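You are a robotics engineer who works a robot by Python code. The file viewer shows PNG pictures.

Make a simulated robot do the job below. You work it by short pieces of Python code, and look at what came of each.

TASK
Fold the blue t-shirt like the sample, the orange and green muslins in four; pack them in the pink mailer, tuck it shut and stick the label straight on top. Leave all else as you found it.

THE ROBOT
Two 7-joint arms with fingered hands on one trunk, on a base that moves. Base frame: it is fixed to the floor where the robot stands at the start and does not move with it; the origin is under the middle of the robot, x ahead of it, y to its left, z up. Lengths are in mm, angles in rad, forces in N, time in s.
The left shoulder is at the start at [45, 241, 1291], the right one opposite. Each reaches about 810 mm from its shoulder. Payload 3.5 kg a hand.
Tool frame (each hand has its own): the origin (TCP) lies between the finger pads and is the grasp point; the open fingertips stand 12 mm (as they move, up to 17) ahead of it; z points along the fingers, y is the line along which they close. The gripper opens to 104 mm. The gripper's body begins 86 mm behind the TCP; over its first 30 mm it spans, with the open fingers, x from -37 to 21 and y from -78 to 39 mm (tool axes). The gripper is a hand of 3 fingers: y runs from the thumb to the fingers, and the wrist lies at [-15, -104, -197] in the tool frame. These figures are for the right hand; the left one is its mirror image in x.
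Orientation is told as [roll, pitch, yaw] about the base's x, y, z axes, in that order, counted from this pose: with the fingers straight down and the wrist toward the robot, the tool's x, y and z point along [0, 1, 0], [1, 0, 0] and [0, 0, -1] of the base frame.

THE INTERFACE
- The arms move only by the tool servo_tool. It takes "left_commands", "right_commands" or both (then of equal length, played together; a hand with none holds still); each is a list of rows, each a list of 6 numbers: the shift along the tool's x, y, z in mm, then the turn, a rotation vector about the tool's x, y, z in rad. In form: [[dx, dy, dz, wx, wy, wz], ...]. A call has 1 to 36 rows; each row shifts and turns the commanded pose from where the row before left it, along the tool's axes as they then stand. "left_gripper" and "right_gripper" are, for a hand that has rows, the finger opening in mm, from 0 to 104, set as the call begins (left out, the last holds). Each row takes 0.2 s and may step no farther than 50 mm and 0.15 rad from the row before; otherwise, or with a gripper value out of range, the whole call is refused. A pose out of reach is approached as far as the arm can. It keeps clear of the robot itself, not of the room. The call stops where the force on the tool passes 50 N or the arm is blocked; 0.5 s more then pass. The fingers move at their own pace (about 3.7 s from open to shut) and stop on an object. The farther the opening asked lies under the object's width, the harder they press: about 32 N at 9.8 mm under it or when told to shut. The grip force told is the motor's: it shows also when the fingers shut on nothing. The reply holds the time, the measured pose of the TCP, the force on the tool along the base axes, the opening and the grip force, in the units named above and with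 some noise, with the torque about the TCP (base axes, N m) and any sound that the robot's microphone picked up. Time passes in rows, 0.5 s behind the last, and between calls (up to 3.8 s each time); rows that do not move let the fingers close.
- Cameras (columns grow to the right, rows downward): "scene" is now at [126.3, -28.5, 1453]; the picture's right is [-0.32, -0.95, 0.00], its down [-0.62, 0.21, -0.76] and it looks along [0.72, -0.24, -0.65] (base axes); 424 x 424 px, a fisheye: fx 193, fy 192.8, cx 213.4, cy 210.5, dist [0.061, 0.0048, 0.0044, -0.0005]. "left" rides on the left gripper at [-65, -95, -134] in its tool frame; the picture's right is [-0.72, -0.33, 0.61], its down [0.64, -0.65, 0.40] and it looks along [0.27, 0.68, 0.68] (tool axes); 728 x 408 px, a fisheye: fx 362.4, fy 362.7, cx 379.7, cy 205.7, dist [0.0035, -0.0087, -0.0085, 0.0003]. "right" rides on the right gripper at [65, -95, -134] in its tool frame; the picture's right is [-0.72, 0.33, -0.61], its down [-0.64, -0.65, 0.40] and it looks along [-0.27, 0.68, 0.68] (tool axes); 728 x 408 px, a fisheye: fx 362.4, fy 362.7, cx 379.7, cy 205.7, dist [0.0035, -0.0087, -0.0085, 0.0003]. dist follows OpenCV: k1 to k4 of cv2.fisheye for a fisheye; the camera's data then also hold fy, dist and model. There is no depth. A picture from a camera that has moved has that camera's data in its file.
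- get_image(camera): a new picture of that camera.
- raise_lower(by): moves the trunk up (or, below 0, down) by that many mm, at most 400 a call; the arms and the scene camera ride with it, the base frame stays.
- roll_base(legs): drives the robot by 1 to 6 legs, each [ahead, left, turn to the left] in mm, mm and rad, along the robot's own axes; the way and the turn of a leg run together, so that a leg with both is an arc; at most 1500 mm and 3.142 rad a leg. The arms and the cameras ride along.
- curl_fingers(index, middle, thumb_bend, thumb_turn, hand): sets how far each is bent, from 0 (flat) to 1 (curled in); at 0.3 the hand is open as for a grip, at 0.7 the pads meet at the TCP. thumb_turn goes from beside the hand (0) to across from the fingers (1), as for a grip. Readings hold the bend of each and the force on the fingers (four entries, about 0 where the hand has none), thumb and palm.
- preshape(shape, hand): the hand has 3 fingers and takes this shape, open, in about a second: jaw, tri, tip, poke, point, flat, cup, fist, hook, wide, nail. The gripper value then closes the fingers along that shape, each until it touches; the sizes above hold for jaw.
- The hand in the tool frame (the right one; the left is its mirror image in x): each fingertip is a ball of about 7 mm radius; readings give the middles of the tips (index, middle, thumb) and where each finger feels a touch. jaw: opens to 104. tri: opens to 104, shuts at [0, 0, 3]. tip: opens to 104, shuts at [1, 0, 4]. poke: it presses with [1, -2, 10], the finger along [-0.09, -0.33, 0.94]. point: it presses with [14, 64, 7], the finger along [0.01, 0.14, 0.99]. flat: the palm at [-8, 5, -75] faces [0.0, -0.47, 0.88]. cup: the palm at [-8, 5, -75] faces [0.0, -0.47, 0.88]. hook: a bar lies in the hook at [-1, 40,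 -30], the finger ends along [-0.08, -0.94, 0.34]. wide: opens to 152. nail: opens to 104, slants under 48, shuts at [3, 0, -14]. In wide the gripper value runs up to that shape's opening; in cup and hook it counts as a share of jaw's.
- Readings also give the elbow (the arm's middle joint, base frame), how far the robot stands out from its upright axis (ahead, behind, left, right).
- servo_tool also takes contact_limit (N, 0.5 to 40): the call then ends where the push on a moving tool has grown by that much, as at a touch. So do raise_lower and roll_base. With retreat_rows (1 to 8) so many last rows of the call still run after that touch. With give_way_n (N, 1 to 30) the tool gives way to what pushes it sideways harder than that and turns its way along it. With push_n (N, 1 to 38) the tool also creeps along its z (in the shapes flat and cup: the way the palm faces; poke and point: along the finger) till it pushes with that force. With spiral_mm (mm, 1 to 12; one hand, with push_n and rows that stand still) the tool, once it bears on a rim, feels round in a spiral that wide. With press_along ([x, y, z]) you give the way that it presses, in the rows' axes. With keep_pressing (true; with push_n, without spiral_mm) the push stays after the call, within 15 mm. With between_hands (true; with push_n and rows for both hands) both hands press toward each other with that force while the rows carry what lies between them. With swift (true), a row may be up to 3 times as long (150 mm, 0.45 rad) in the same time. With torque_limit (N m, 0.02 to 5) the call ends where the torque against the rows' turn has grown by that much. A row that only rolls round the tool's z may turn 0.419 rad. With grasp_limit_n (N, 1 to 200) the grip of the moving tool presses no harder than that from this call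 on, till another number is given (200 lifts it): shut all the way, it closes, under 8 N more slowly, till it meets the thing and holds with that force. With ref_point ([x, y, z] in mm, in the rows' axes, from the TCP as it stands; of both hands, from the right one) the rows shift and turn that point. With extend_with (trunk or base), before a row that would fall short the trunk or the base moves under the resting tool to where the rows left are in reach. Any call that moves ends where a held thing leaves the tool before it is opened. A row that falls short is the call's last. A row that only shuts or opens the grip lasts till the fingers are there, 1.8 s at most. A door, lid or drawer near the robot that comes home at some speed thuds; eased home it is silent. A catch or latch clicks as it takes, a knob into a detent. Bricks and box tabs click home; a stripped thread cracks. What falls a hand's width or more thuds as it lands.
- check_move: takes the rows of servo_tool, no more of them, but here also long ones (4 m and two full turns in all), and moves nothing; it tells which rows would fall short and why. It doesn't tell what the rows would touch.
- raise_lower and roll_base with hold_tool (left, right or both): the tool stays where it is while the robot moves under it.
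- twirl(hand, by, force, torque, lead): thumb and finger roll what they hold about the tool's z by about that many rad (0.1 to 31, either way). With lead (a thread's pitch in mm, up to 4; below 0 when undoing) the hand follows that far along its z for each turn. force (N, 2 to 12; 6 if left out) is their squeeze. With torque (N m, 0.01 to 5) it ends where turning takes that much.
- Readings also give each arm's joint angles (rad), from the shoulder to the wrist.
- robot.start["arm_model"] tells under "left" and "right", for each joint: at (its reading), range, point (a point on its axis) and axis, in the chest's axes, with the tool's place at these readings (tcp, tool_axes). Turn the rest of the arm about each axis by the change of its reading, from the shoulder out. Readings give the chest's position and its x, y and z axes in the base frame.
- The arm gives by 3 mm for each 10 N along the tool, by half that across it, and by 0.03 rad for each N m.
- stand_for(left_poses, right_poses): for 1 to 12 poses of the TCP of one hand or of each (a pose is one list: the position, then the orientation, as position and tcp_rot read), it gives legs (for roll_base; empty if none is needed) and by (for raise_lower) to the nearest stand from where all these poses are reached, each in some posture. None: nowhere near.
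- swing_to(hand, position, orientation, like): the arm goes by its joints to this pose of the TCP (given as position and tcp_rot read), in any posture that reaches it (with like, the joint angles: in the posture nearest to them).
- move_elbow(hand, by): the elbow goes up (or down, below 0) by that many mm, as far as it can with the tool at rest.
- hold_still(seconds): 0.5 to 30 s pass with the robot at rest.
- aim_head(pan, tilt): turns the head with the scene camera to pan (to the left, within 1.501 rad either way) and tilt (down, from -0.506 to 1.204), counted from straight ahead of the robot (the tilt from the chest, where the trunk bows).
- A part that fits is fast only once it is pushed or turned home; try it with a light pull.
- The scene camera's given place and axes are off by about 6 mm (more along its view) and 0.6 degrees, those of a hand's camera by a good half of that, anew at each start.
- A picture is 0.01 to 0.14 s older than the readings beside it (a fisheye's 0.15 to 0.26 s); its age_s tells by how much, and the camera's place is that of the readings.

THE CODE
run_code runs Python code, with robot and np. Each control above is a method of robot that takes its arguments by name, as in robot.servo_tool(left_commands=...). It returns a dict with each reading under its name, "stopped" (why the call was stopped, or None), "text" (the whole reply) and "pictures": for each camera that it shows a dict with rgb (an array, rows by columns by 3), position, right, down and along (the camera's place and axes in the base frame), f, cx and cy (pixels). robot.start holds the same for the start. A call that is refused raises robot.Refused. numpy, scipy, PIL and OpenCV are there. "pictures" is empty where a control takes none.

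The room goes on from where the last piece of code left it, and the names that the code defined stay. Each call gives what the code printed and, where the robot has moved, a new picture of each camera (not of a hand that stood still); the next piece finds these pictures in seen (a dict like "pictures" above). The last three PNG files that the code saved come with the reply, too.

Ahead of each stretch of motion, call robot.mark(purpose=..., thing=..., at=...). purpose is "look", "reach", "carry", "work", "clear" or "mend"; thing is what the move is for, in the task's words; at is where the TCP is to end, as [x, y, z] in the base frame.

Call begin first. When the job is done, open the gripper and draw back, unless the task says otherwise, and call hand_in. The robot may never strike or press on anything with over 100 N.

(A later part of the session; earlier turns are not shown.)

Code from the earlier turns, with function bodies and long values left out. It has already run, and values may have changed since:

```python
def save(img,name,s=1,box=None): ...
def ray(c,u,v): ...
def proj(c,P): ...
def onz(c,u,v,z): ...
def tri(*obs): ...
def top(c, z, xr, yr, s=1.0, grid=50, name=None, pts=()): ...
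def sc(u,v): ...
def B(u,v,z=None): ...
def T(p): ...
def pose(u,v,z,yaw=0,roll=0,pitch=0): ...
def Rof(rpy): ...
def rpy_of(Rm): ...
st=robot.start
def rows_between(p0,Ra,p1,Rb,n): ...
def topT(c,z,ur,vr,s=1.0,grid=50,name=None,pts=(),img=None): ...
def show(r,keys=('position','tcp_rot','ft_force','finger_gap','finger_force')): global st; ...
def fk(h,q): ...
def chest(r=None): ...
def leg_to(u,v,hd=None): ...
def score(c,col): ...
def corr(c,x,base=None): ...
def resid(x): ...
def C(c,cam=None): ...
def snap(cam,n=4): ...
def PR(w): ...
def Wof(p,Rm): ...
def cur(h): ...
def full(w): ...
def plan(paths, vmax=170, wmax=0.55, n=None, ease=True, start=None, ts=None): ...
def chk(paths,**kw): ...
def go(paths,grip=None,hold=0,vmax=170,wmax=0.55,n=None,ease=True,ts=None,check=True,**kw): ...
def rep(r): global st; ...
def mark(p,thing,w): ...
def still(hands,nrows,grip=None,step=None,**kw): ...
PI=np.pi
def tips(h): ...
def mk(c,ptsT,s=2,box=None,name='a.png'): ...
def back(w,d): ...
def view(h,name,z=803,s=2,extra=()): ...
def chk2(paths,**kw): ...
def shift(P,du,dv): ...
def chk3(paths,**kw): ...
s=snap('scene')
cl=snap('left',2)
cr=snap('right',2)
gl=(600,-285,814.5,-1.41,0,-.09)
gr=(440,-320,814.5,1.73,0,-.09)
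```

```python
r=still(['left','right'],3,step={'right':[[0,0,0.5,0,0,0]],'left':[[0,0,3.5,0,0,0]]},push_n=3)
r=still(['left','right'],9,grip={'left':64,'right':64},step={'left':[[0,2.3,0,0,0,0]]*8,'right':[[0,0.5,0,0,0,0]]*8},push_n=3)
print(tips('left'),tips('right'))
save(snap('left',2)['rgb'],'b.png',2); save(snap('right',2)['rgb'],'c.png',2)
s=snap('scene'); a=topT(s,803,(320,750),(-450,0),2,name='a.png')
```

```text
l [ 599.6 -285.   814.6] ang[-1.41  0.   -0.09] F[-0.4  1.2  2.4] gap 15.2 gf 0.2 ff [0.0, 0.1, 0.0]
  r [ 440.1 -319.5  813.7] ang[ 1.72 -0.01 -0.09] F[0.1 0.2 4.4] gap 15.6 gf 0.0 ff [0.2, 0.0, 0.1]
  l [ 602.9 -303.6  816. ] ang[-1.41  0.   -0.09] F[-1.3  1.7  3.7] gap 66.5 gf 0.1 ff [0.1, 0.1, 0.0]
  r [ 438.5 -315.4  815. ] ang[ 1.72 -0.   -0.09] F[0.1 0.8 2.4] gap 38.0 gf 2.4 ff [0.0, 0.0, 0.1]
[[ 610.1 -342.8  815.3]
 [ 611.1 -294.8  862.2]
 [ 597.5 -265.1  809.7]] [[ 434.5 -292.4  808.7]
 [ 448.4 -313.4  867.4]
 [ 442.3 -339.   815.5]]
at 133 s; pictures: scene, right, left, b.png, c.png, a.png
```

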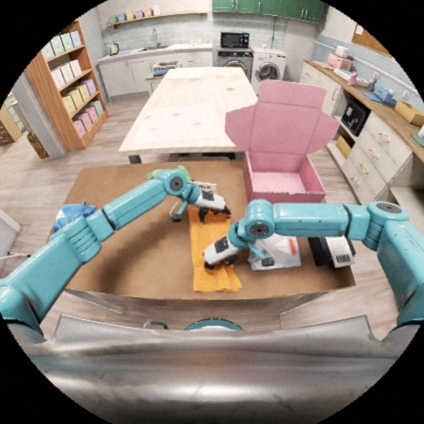

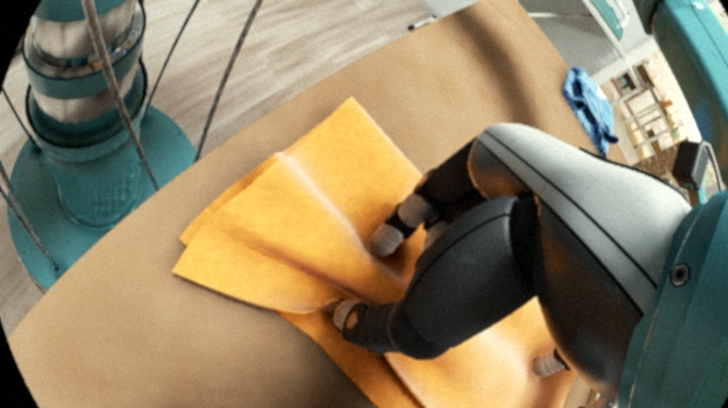

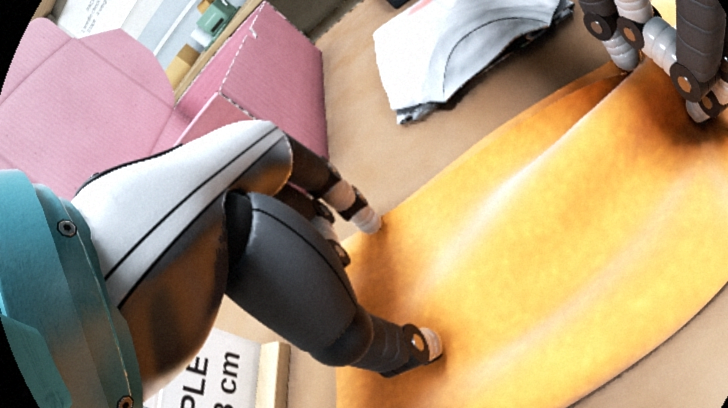

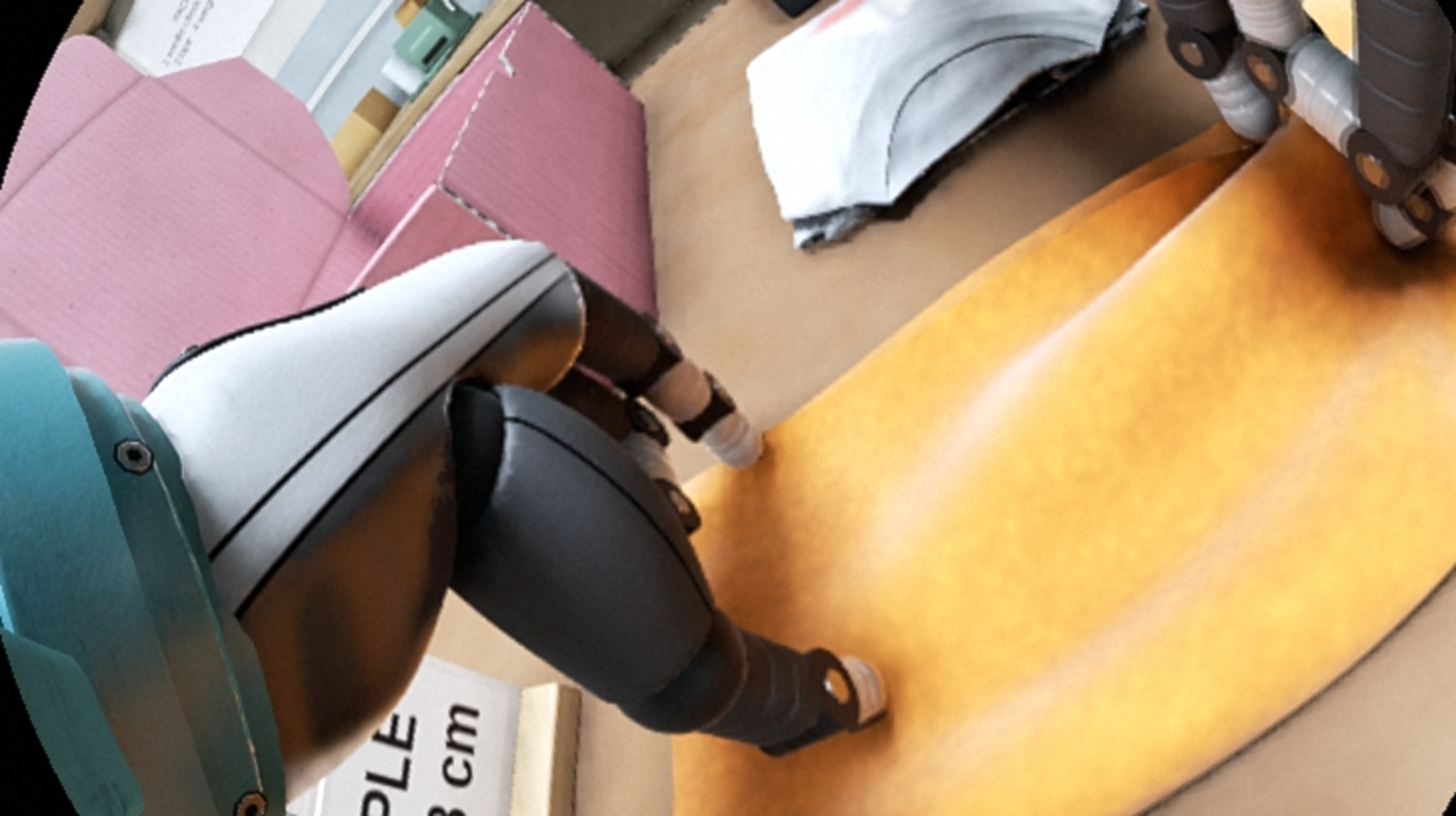

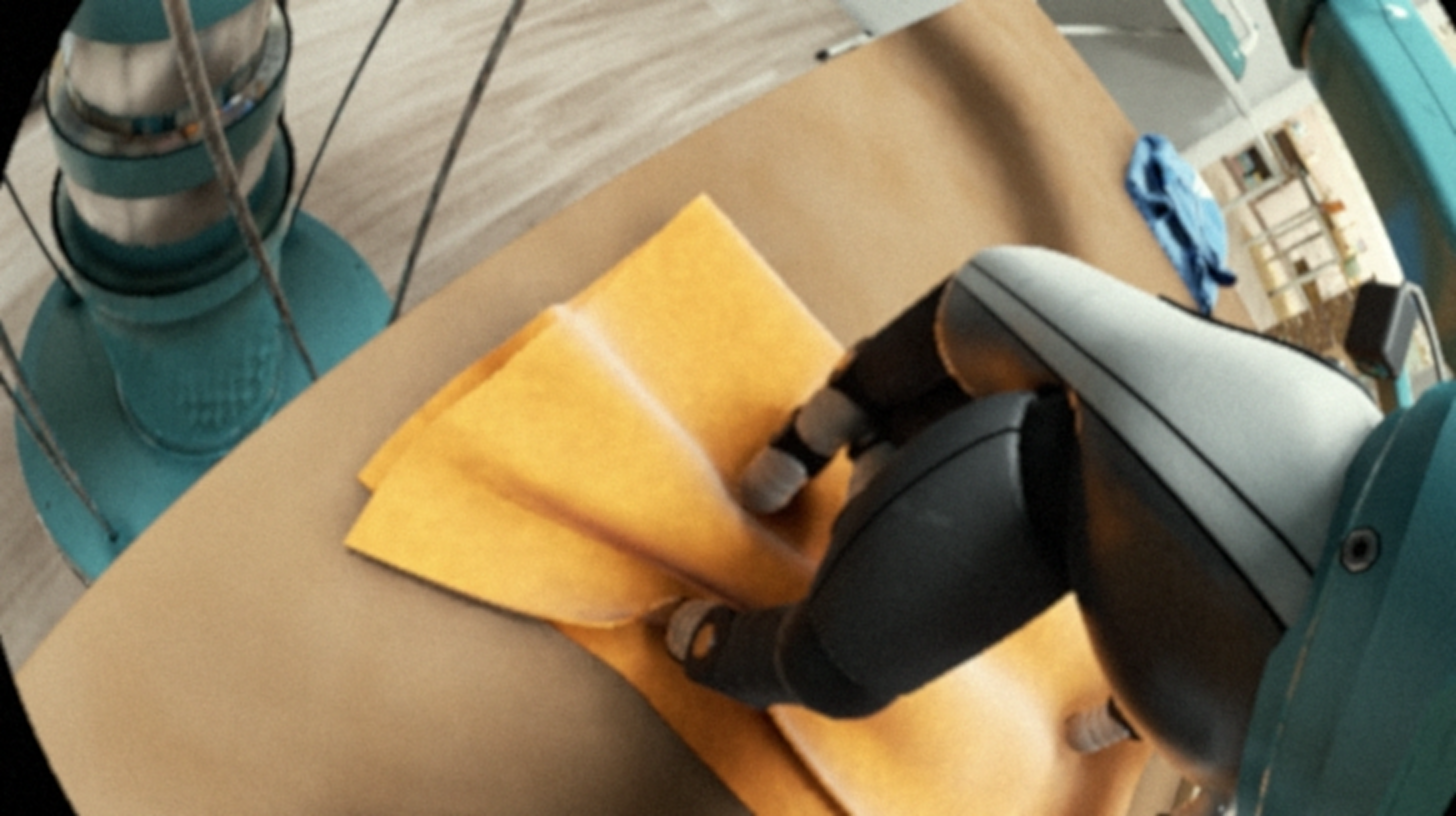

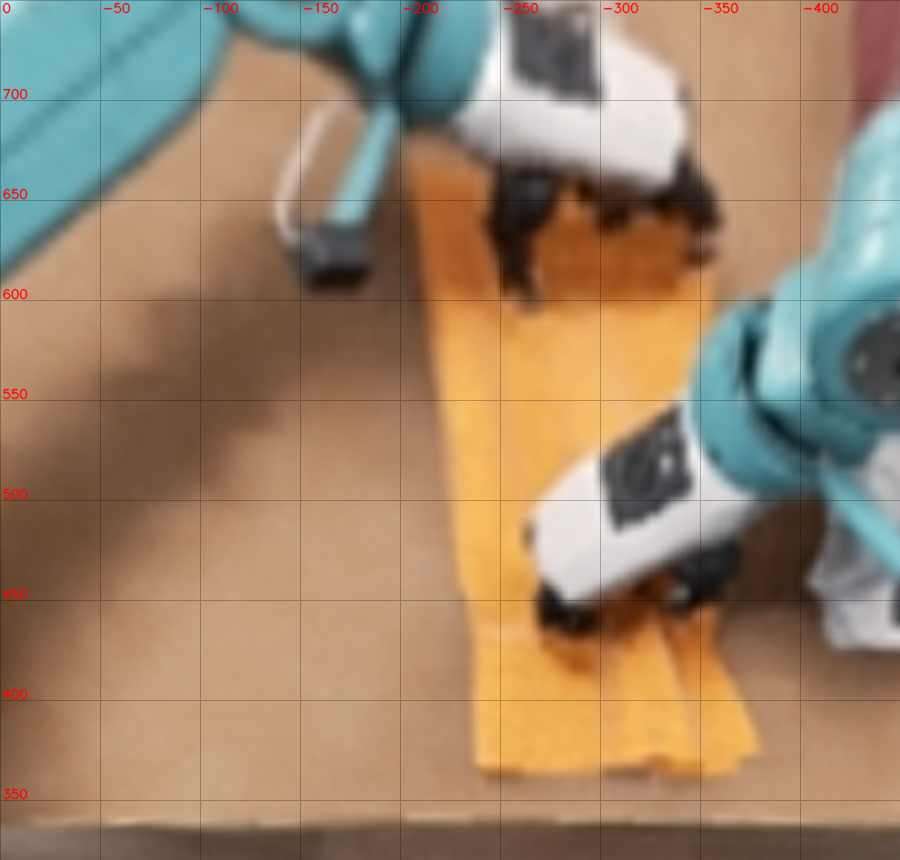

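```python
mark('reach','orange muslin',(640,-225,880))
r=go({'left':[(603,-303,835,-1.41,0,-.09),(615,-215,885,-1.5,0,-.1)],'right':[(439,-321,835,1.72,0,-.09),(560,-385,895,PI/2,0,.1)]},grip={'left':24,'right':36},vmax=140)
s=snap('scene'); a=topT(s,804,(320,750),(-450,0),2,name='a.png')
cl=snap('left',2); topT(cl,804,(340,720),(-420,-150),2.5,name='b.png'); cr=snap('right',2); topT(cr,804,(340,720),(-420,-150),2.5,name='c.png')
```

```text
l [ 614.7 -215.   883.8] ang[-1.5  -0.01 -0.1 ] F[-0.1  0.2 -0.3] gap 25.1 gf 0.2 ff [0.1, 0.0, 0.0]
  r [ 561.1 -385.3  894.4] ang[1.58 0.   0.1 ] F[ 0.3  0.3 -0.4] gap 37.2 gf 0.0 ff [0.2, 0.0, 0.1]
at 136 s; pictures: scene, right, left, a.png, b.png, c.png
```

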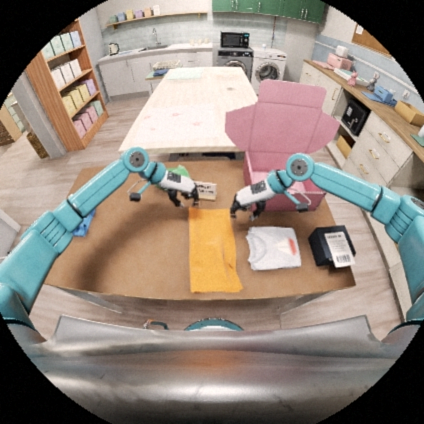

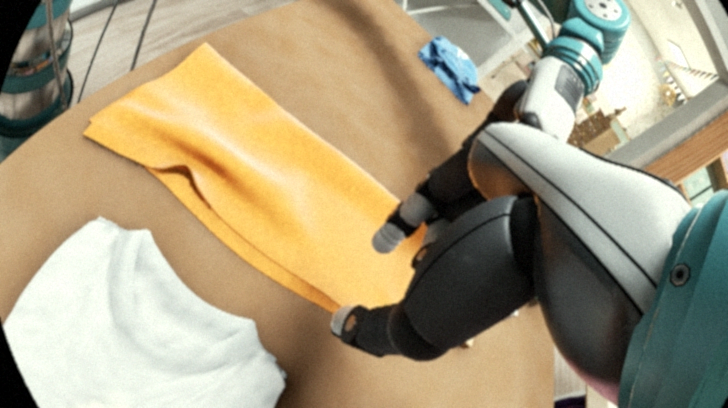

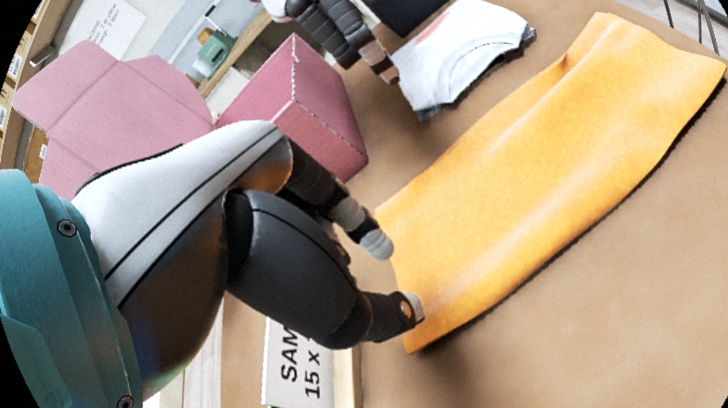

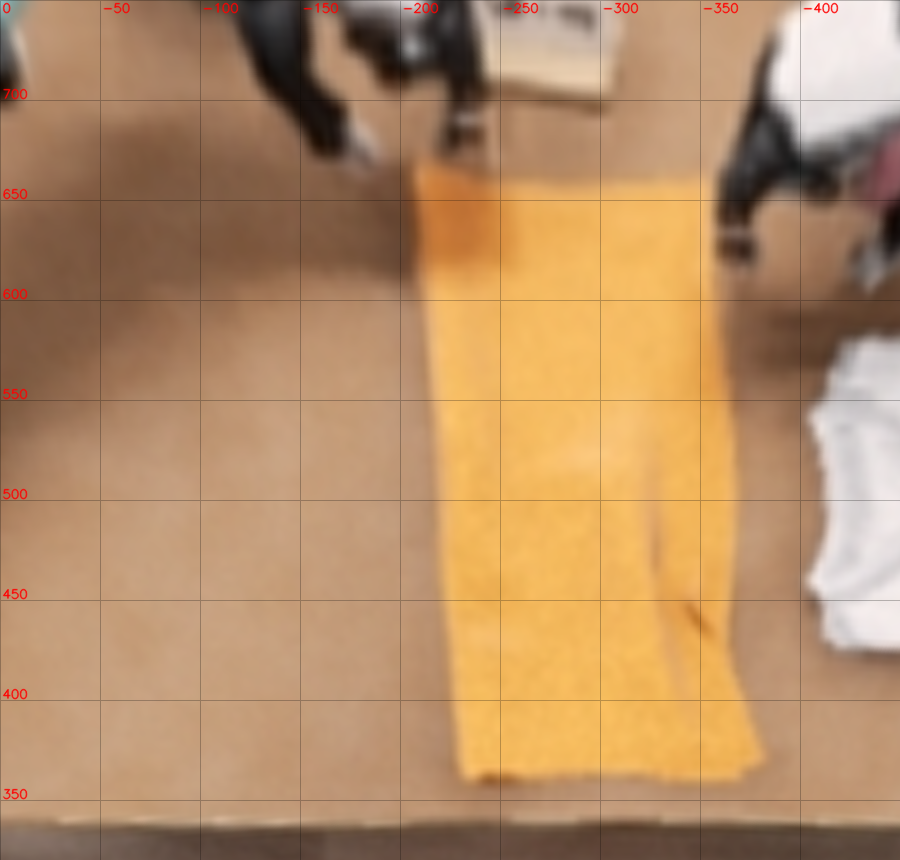

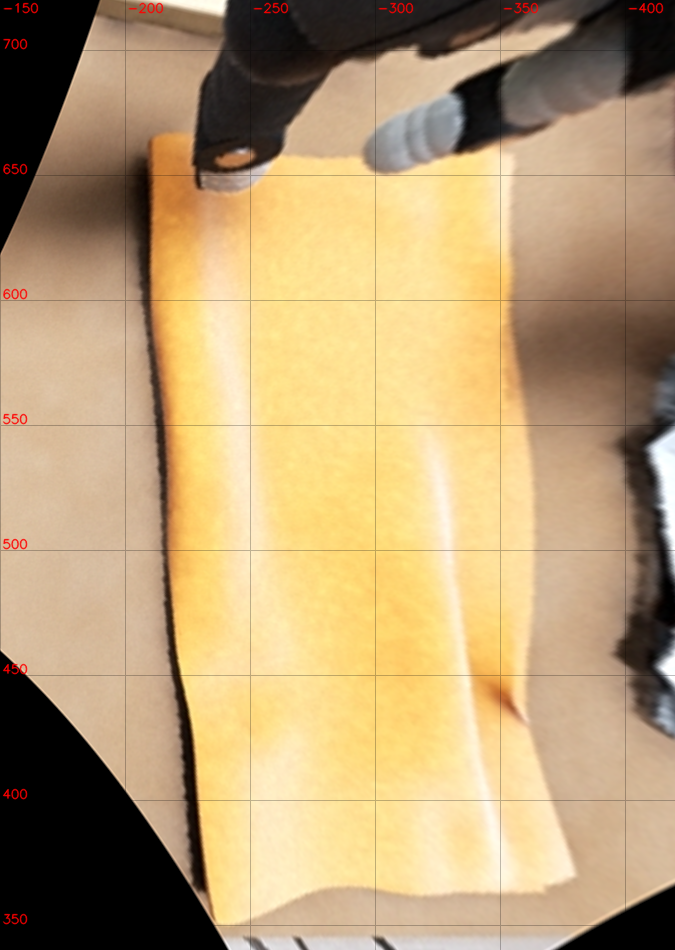

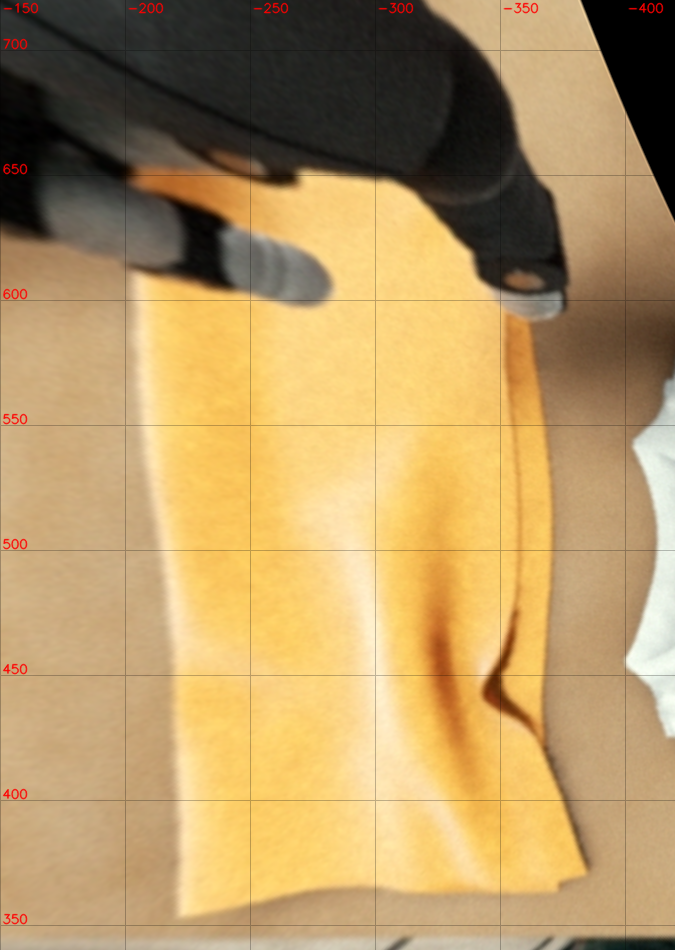

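```python
u0,v0=T(st['robot x, y, heading'])[:2]; print(u0,v0)
for U0 in (100,50,20,0):
  for y in(.35,.6):
    Lp=[(643,-226,850,-y),(643,-226,813,-y),(610,-228,885,-y,-.1),(512,-232,915,-y,-.3),(430,-236,880,-y,-.55),(400,-240,830,-y,-.68),(360,-240,850,-y,-.5)]
    Rp=[(p[0],p[1]-120,p[2],y)+tuple(p[4:]) for p in Lp]
    print(U0,y,chk3({'left':shift(Lp,u0-U0,0),'right':shift(Rp,u0-U0,0)}))
```

```text
100.65799499137093 -298.5126095231442
100 0.35 ["left rows 27, 28, 29, 30, 31, 32, 33 at [443.2, -235.1, 889.5, -0.4, -0.5, 0.0] the arm would meet the robot's b 26.0 mm and 0.07 rad", "right rows 27, 28, 29, 30, 31, 32, 33 at [443.2, -355.1, 889.5, 0.4, -0.5, 0.0] the arm would meet the robot's b 27.0 mm and 0.07 rad"]
100 0.6 ["left rows 24, 25, 26, 27, 28, 29 at [427.7, -236.3, 876.8, -0.6, -0.6, 0.0] the arm would meet the robot's b 22.0 mm and 0.07 rad", "right rows 24, 25, 26, 27, 28, 29 at [427.7, -356.3, 876.8, 0.6, -0.6, 0.0] the arm would meet the robot's b 20.0 mm and 0.052 rad"]
50 0.35 ["left rows 31, 32, 33 at [432.5, -240.0, 833.2, -0.4, -0.6, 0.0] the arm would meet the robot's b 3.0 mm and 0.017 rad", "right rows 32, 33 at [417.9, -360.0, 842.6, 0.4, -0.5, 0.0] the arm would meet the robot's b 14.0 mm and 0.07 rad"]
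50 0.6 ["left rows 28, 29 at [418.2, -240.0, 842.3, -0.6, -0.6, 0.0] the arm would meet the robot's b 6.0 mm and 0.035 rad", "right rows 29 at [410.7, -360.0, 850.0, 0.6, -0.5, 0.0] the arm would meet the robot's b 8.0 mm and 0.035 rad"]
20 0.35 ["left rows 33 at [440.7, -240.0, 850.0, -0.4, -0.5, 0.0] the arm would meet the robot's b 10.0 mm and 0.052 rad", "right rows 33 at [440.7, -360.0, 850.0, 0.4, -0.5, 0.0] the arm would meet the robot's b 4.0 mm and 0.017 rad"]
20 0.6 ok
0 0.35 ok
0 0.6 ok
at 136 s; pictures: scene
```

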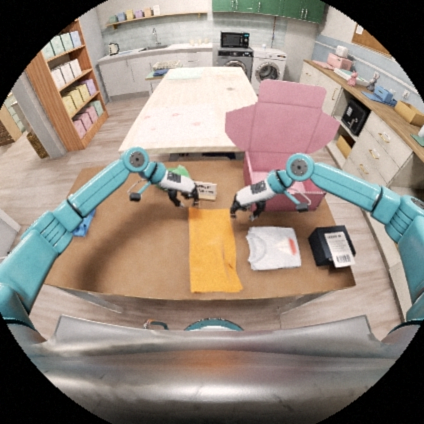

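```python
gl=(641,-226,812.5,-.4,0,0); gr=(638,-339,812.5,.4,0,0)
mark('reach','orange muslin',gl)
r=rep(robot.roll_base(legs=[leg_to(2,-295)])); print(T(st['robot x, y, heading']))
r=go({'left':[(625,-222,850,-.55),back(gl,11)],'right':[(615,-345,852,.55),back(gr,11)]},grip={'left':20,'right':20},vmax=150,wmax=.65)
cl=view('left','a.png',803); cr=view('right','b.png',803)
```

```text
l [ 514.5 -206.3  883. ] ang[-1.49 -0.   -0.1 ] F[0.  0.6 0.4] gap 25.1 gf 0.0 ff [0.0, 0.0, 0.0]
  r [ 462.3 -377.3  894. ] ang[1.59 0.   0.1 ] F[ 0.5  0.1 -0.4] gap 37.2 gf 0.1 ff [0.1, 0.1, 0.0]
[   1.2399 -289.2552    0.38  ]
  l [ 640.1 -226.4  824.3] ang[-0.4  0.  -0. ] F[-0.1  1.1  0.6] gap 19.8 gf 0.0 ff [0.0, 0.0, 0.0]
  r [ 636.7 -339.4  824. ] ang[ 0.4 -0.   0. ] F[-0.1  0.1 -0.1] gap 19.8 gf 0.0 ff [0.0, 0.0, 0.1]
left lands [[655.7, -233.5, 803.0], [623.7, -218.9, 803.0]]
right lands [[652.9, -332.6, 803.0], [619.9, -346.8, 803.0]]
at 140 s; pictures: scene, right, left, a.png, b.png
```

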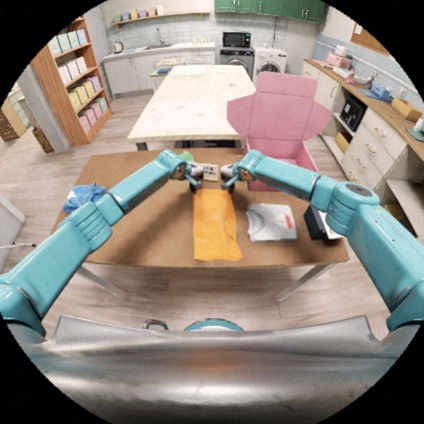

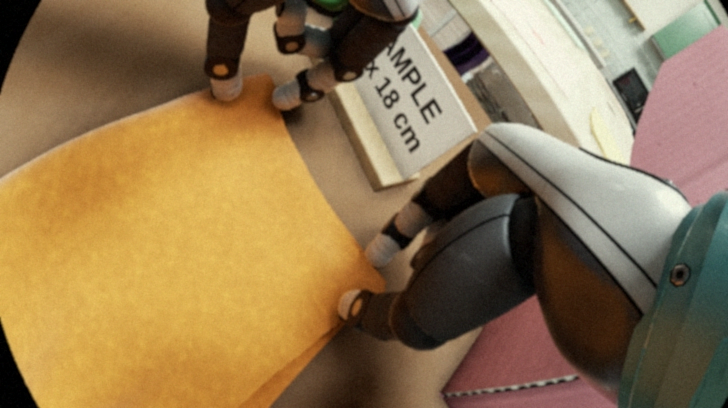

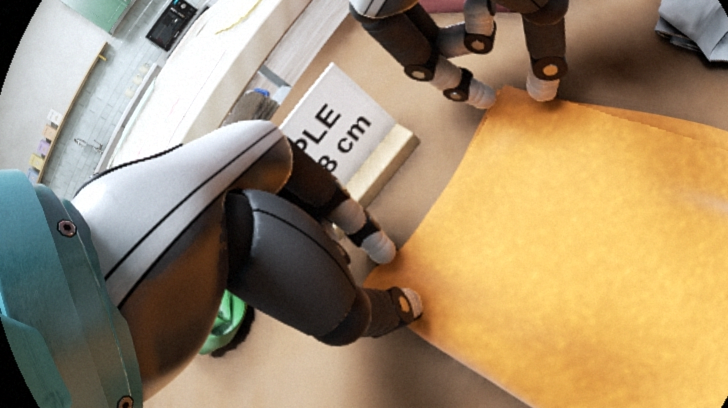

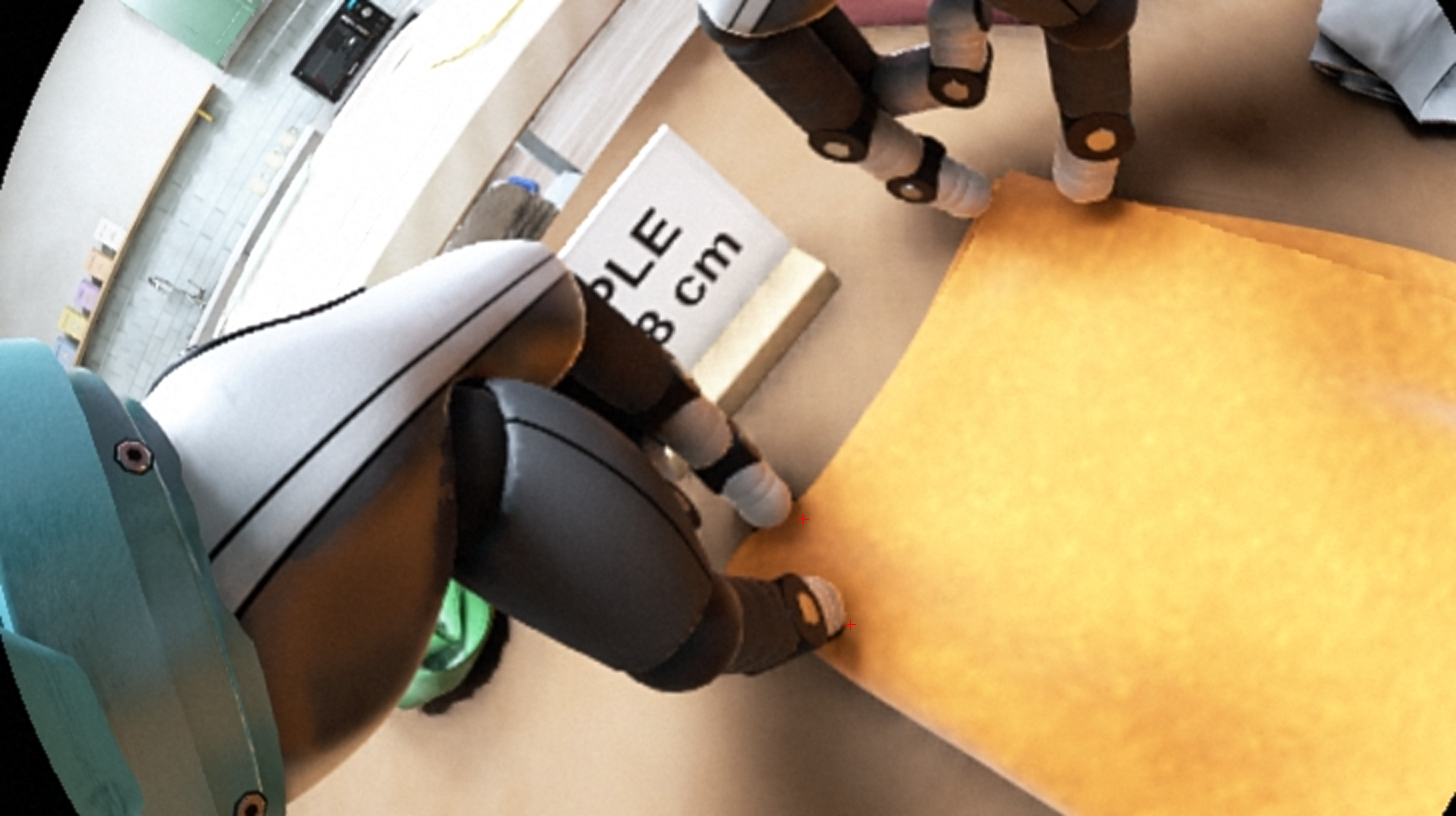

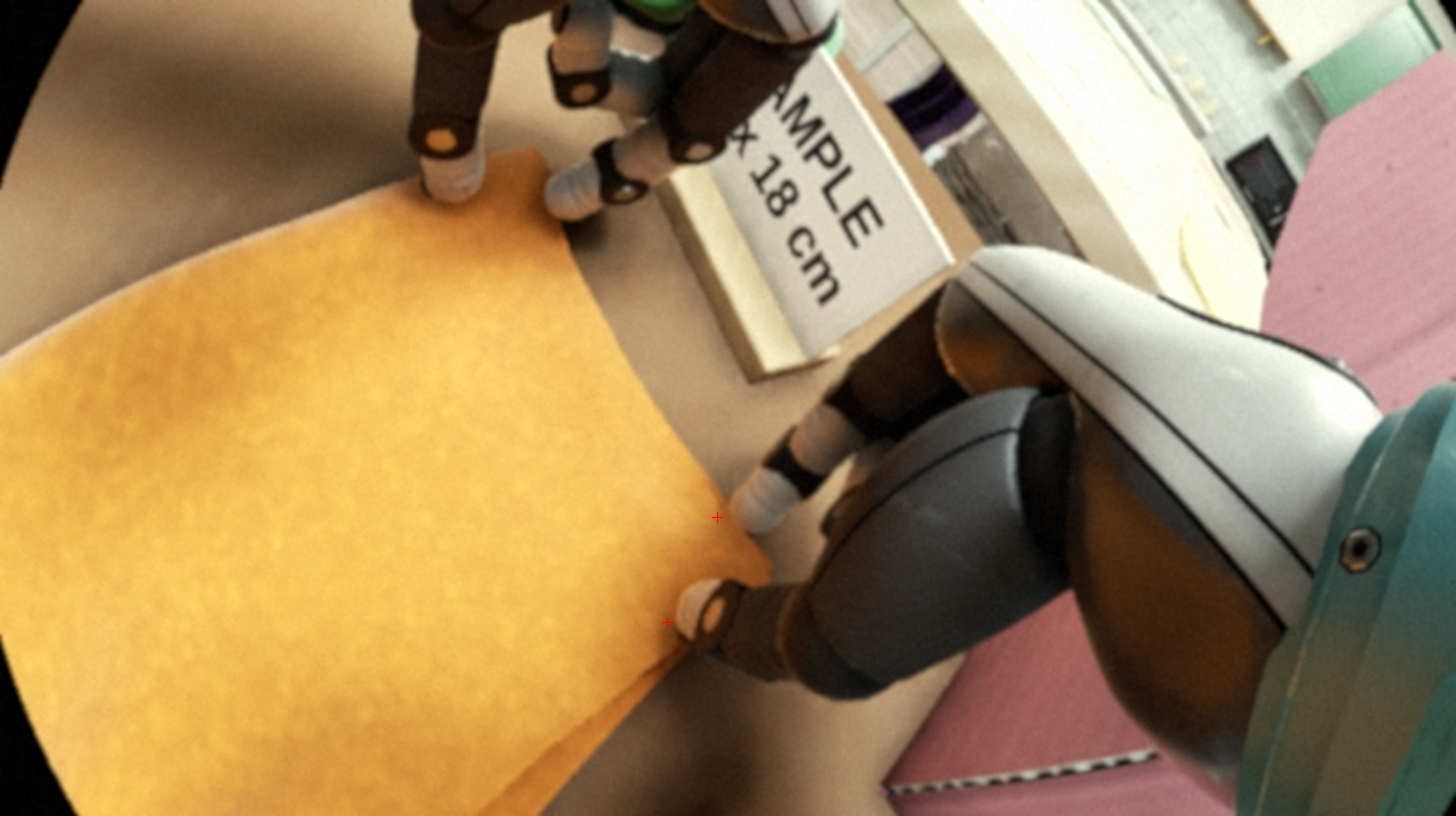

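```python
r=still(['left','right'],6,step={'right':[[2,-1,3,0,0,0]],'left':[[0,0,3,0,0,0]]},push_n=6)
r=still(['left','right'],6,grip={'left':0,'right':0},step={'right':[[0,-3,0,0,0,0]]*3,'left':[[0,-3,0,0,0,0]]*3},push_n=6,grasp_limit_n=13)
print(st['left_fingertips'],st['right_fingertips'])
mark('work','orange muslin',(600,-226,878))
r=go({'left':[(630,-224,838,-.4),(598,-227,880,-.4,-.1)],'right':[(626,-339,838,.4),(596,-342,880,.4,-.1)]},vmax=110)
save(snap('left',2)['rgb'],'b.png',2); save(snap('right',2)['rgb'],'c.png',2)
```

```text
l [ 640.7 -226.5  812.9] ang[-0.4 -0.  -0. ] F[-0.2  1.2  7.3] gap 20.9 gf 0.1 ff [0.1, 0.1, 0.1]
  r [ 636.  -337.3  813.5] ang[ 0.4  -0.01  0.  ] F[-0.2 -0.9  6.4] gap 21.7 gf 0.1 ff [0.0, 0.0, 0.0]
  l [ 632.6 -223.5  813.5] ang[-0.4  -0.   -0.01] F[1.2 0.4 5.5] gap 0.0 gf 13.3 ff [0.0, 0.0, 0.0]
  r [ 626.7 -339.5  813.9] ang[ 0.4 -0.   0. ] F[-1.3  0.6  6. ] gap 0.0 gf 12.8 ff [0.0, 0.1, 0.1]
[[-1.2, 5.7, 5.4], [8.6, -3.7, -49.3], [0.0, -7.1, 3.1]] [[3.5, 4.3, 3.9], [-9.4, -4.2, -52.4], [-2.3, -3.6, 4.7]]
  l [ 597.3 -226.2  876.5] ang[-0.4  -0.09  0.01] F[-0.3  0.4 -0.4] gap 0.0 gf 13.3 ff [0.1, 0.0, 0.0]
  r [ 596.3 -343.9  877. ] ang[ 0.39 -0.1  -0.  ] F[ 0.3 -0.3 -0.4] gap 0.0 gf 3.1 ff [0.0, 0.0, 0.0]
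at 147 s; pictures: scene, right, left, b.png, c.png
```

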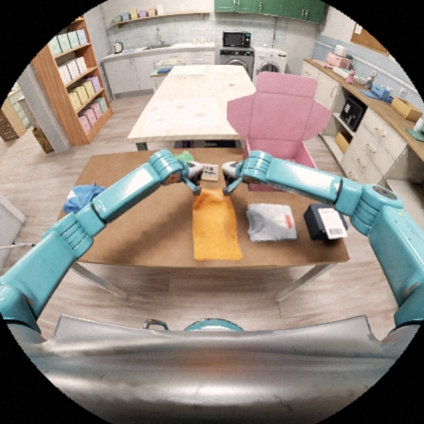

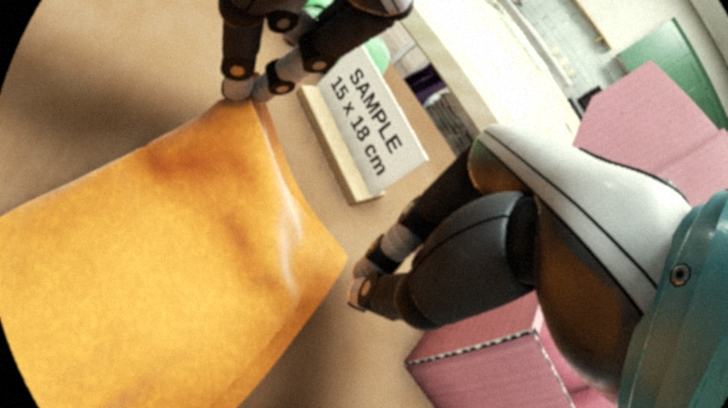

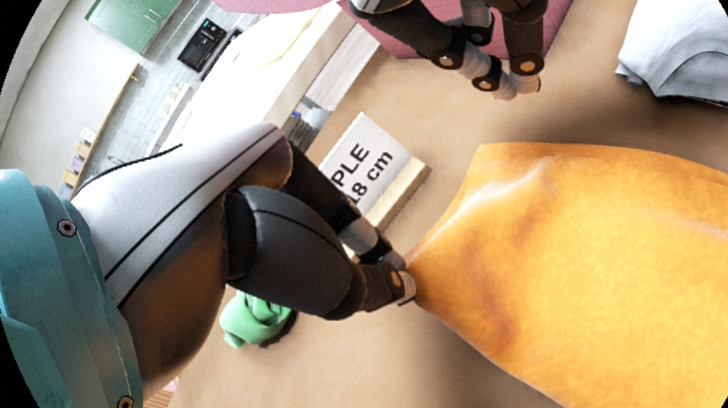

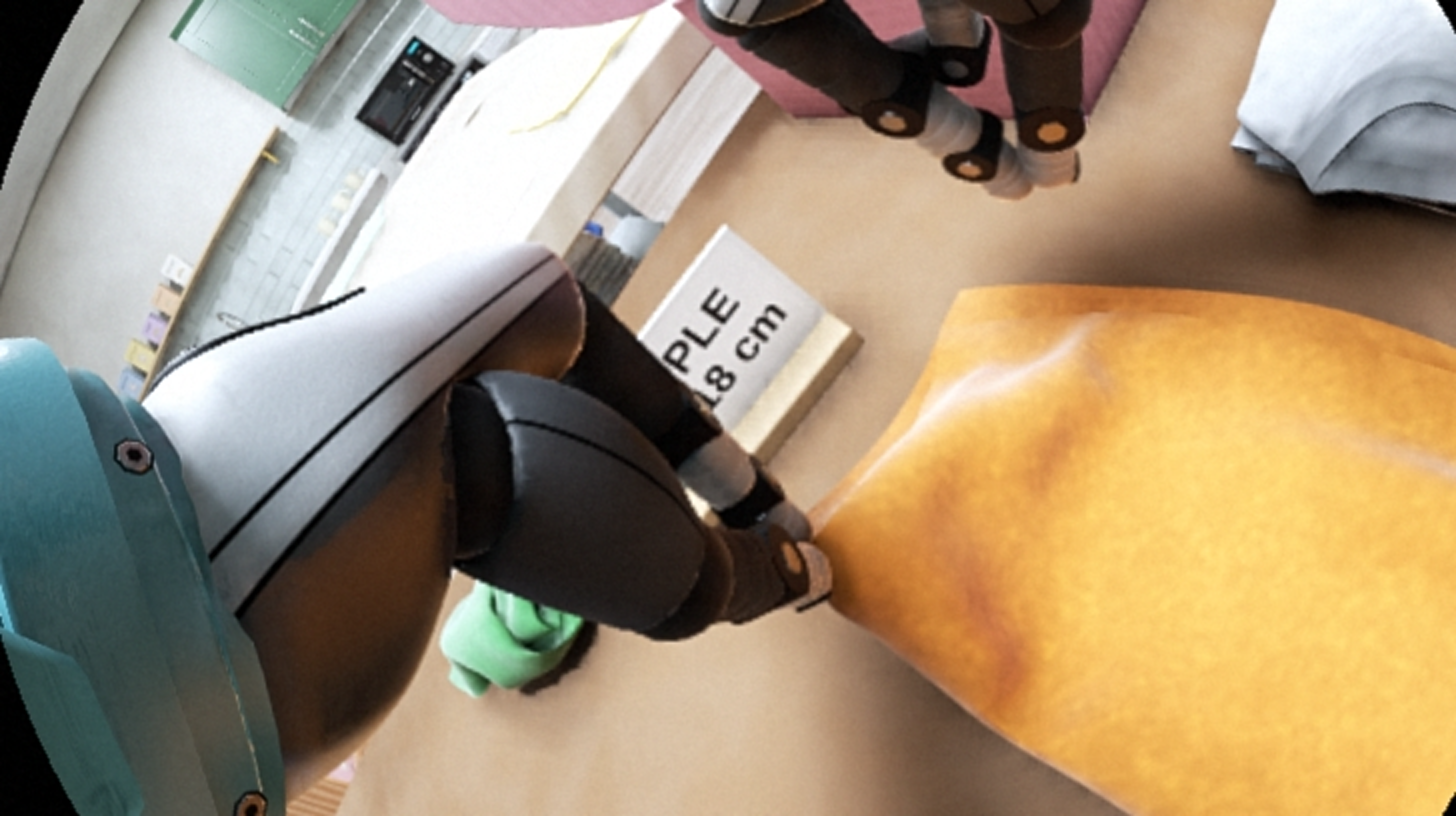

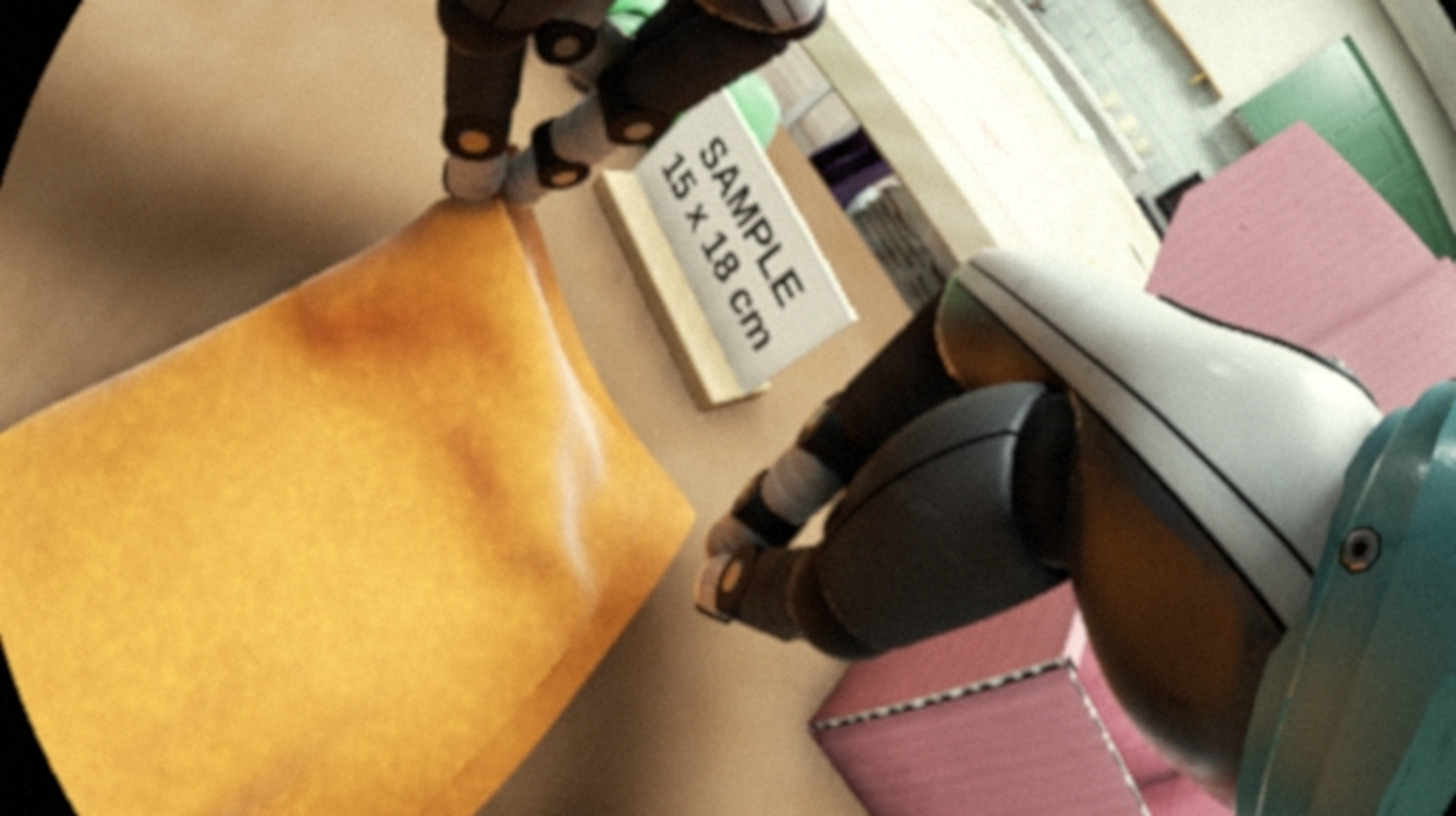

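```python
mark('mend','orange muslin',(632,-333,824))
r=go({'left':[(625,-225,842,-.4),(634,-223,824,-.4)],'right':[(622,-336,848,.4),(632,-333,828,.4)]},grip={'right':28},vmax=100,hold=1)
cr=view('right','b.png',803); topT(cr,803,(540,700),(-400,-200),4,grid=25,name='a.png'); cl=snap('left',2); topT(cl,803,(540,700),(-400,-200),4,grid=25,name='c.png')
```

```text
l [ 634.5 -223.6  824.2] ang[-0.4 -0.   0. ] F[-0.4  0.5  0.9] gap 0.0 gf 13.0 ff [0.0, 0.0, 0.1]
  r [ 632.1 -332.3  827.3] ang[ 0.4  0.  -0. ] F[-0.2  0.1 -0.2] gap 29.6 gf 0.0 ff [0.0, 0.0, 0.1]
right lands [[653.6, -322.8, 803.0], [611.9, -340.9, 803.0]]
at 149 s; pictures: scene, right, left, b.png, a.png, c.png
```

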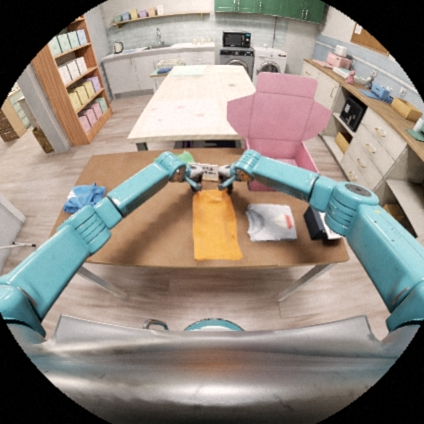

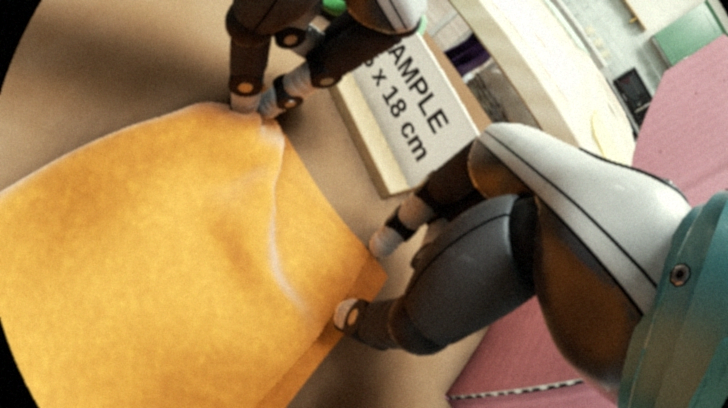

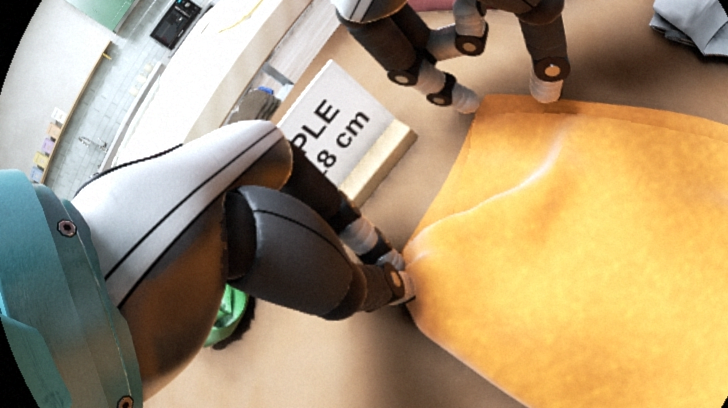

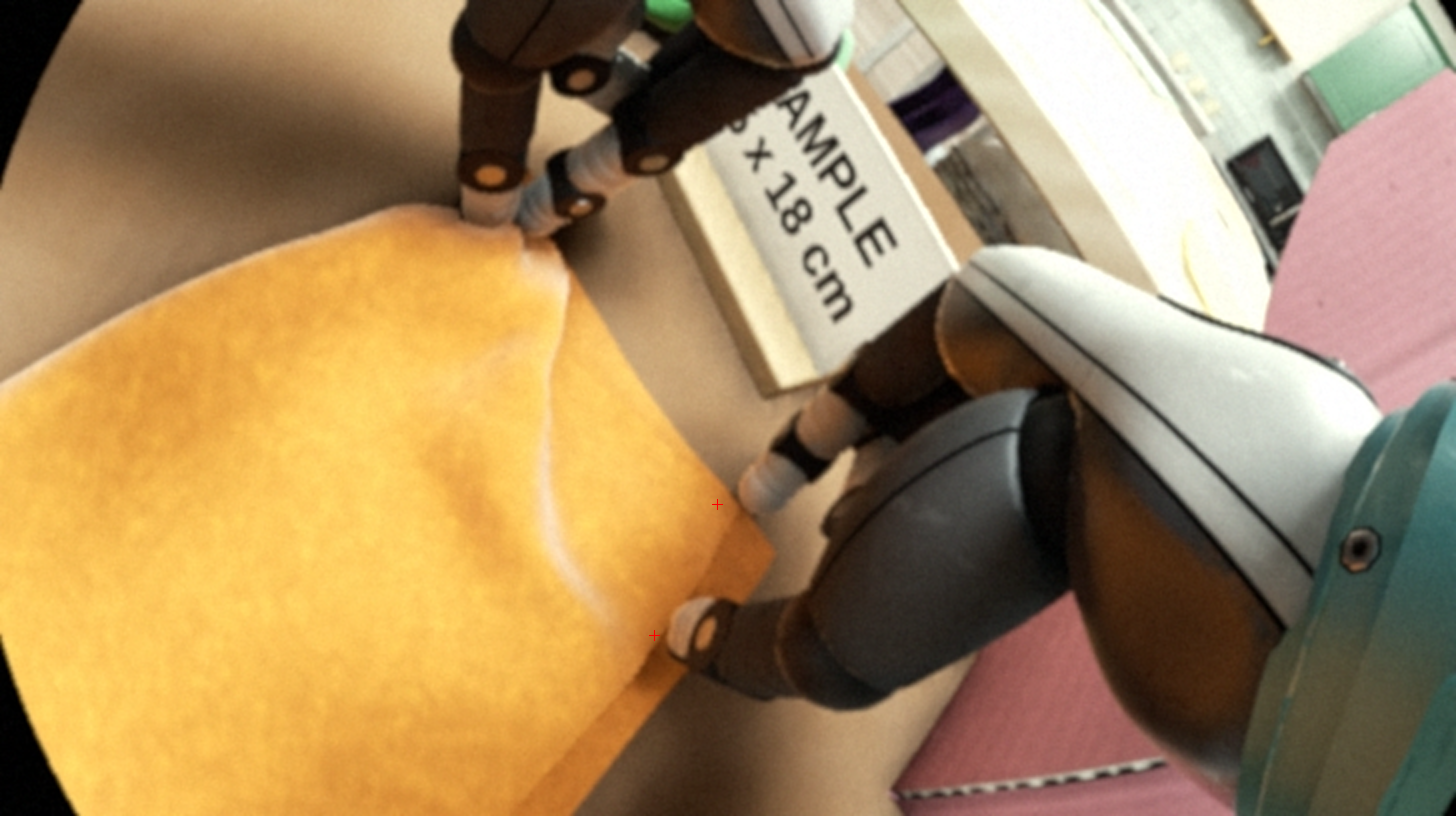

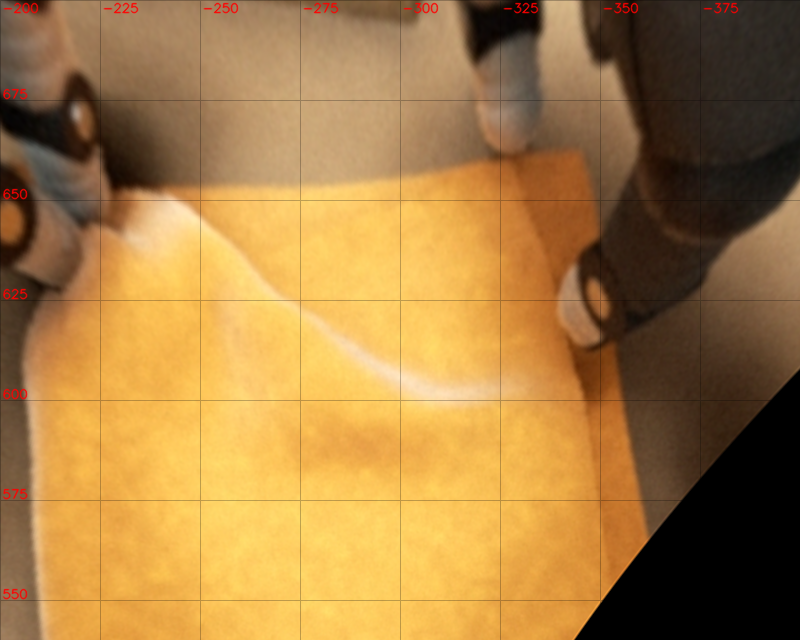

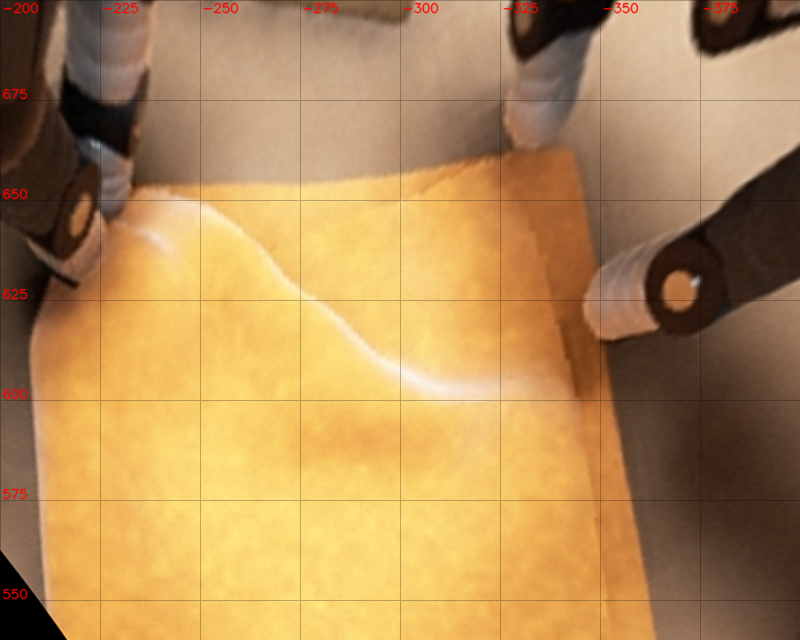

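```python
gr=(632,-326,813,.4,0,0)
r=go({'right':[back(gr,7)]},n=3)
r=still(['right'],5,step={'right':[[0,0,3,0,0,0]]},push_n=7)
r=still(['right'],8,grip={'right':0},step={'right':[[0,-2.5,0,0,0,0]]*4},push_n=7,grasp_limit_n=13)
print(st['left_fingertips'],st['right_fingertips'])
save(snap('left',2)['rgb'],'b.png',2); save(snap('right',2)['rgb'],'c.png',2)
```

```text
l [ 634.5 -223.3  824.1] ang[-0.4 -0.   0. ] F[-0.2  0.6  0.3] gap 0.0 gf 13.1 ff [0.0, 0.0, 0.0]
  r [ 632.2 -325.7  820. ] ang[ 0.4  0.  -0. ] F[ 0.2 -0.1 -0.2] gap 29.6 gf 0.1 ff [0.0, 0.1, 0.0]
  l [ 634.1 -223.5  824.3] ang[-0.4 -0.   0. ] F[-0.3  0.8 -0.2] gap 0.0 gf 13.0 ff [0.1, 0.1, 0.1]
  r [ 632.6 -325.2  813.8] ang[ 0.4 -0.  -0. ] F[0.5 0.  7.1] gap 27.4 gf 0.0 ff [0.1, 0.0, 0.0]
  l [ 634.2 -223.4  824.5] ang[-0.4  -0.01  0.  ] F[-0.1  0.8 -0.2] gap 0.0 gf 13.2 ff [0.0, 0.1, 0.0]
  r [ 623.7 -329.   814.2] ang[ 0.4 -0.  -0. ] F[1.4 0.4 6.5] gap 0.0 gf 13.2 ff [0.0, 0.0, 0.0]
[[-1.7, 6.3, 5.8], [8.3, -3.2, -58.9], [0.0, -7.1, 3.1]] [[1.0, 5.7, 3.0], [-8.9, -3.4, -53.4], [-0.3, -10.6, 3.4]]
at 154 s; pictures: scene, right, b.png, c.png
```

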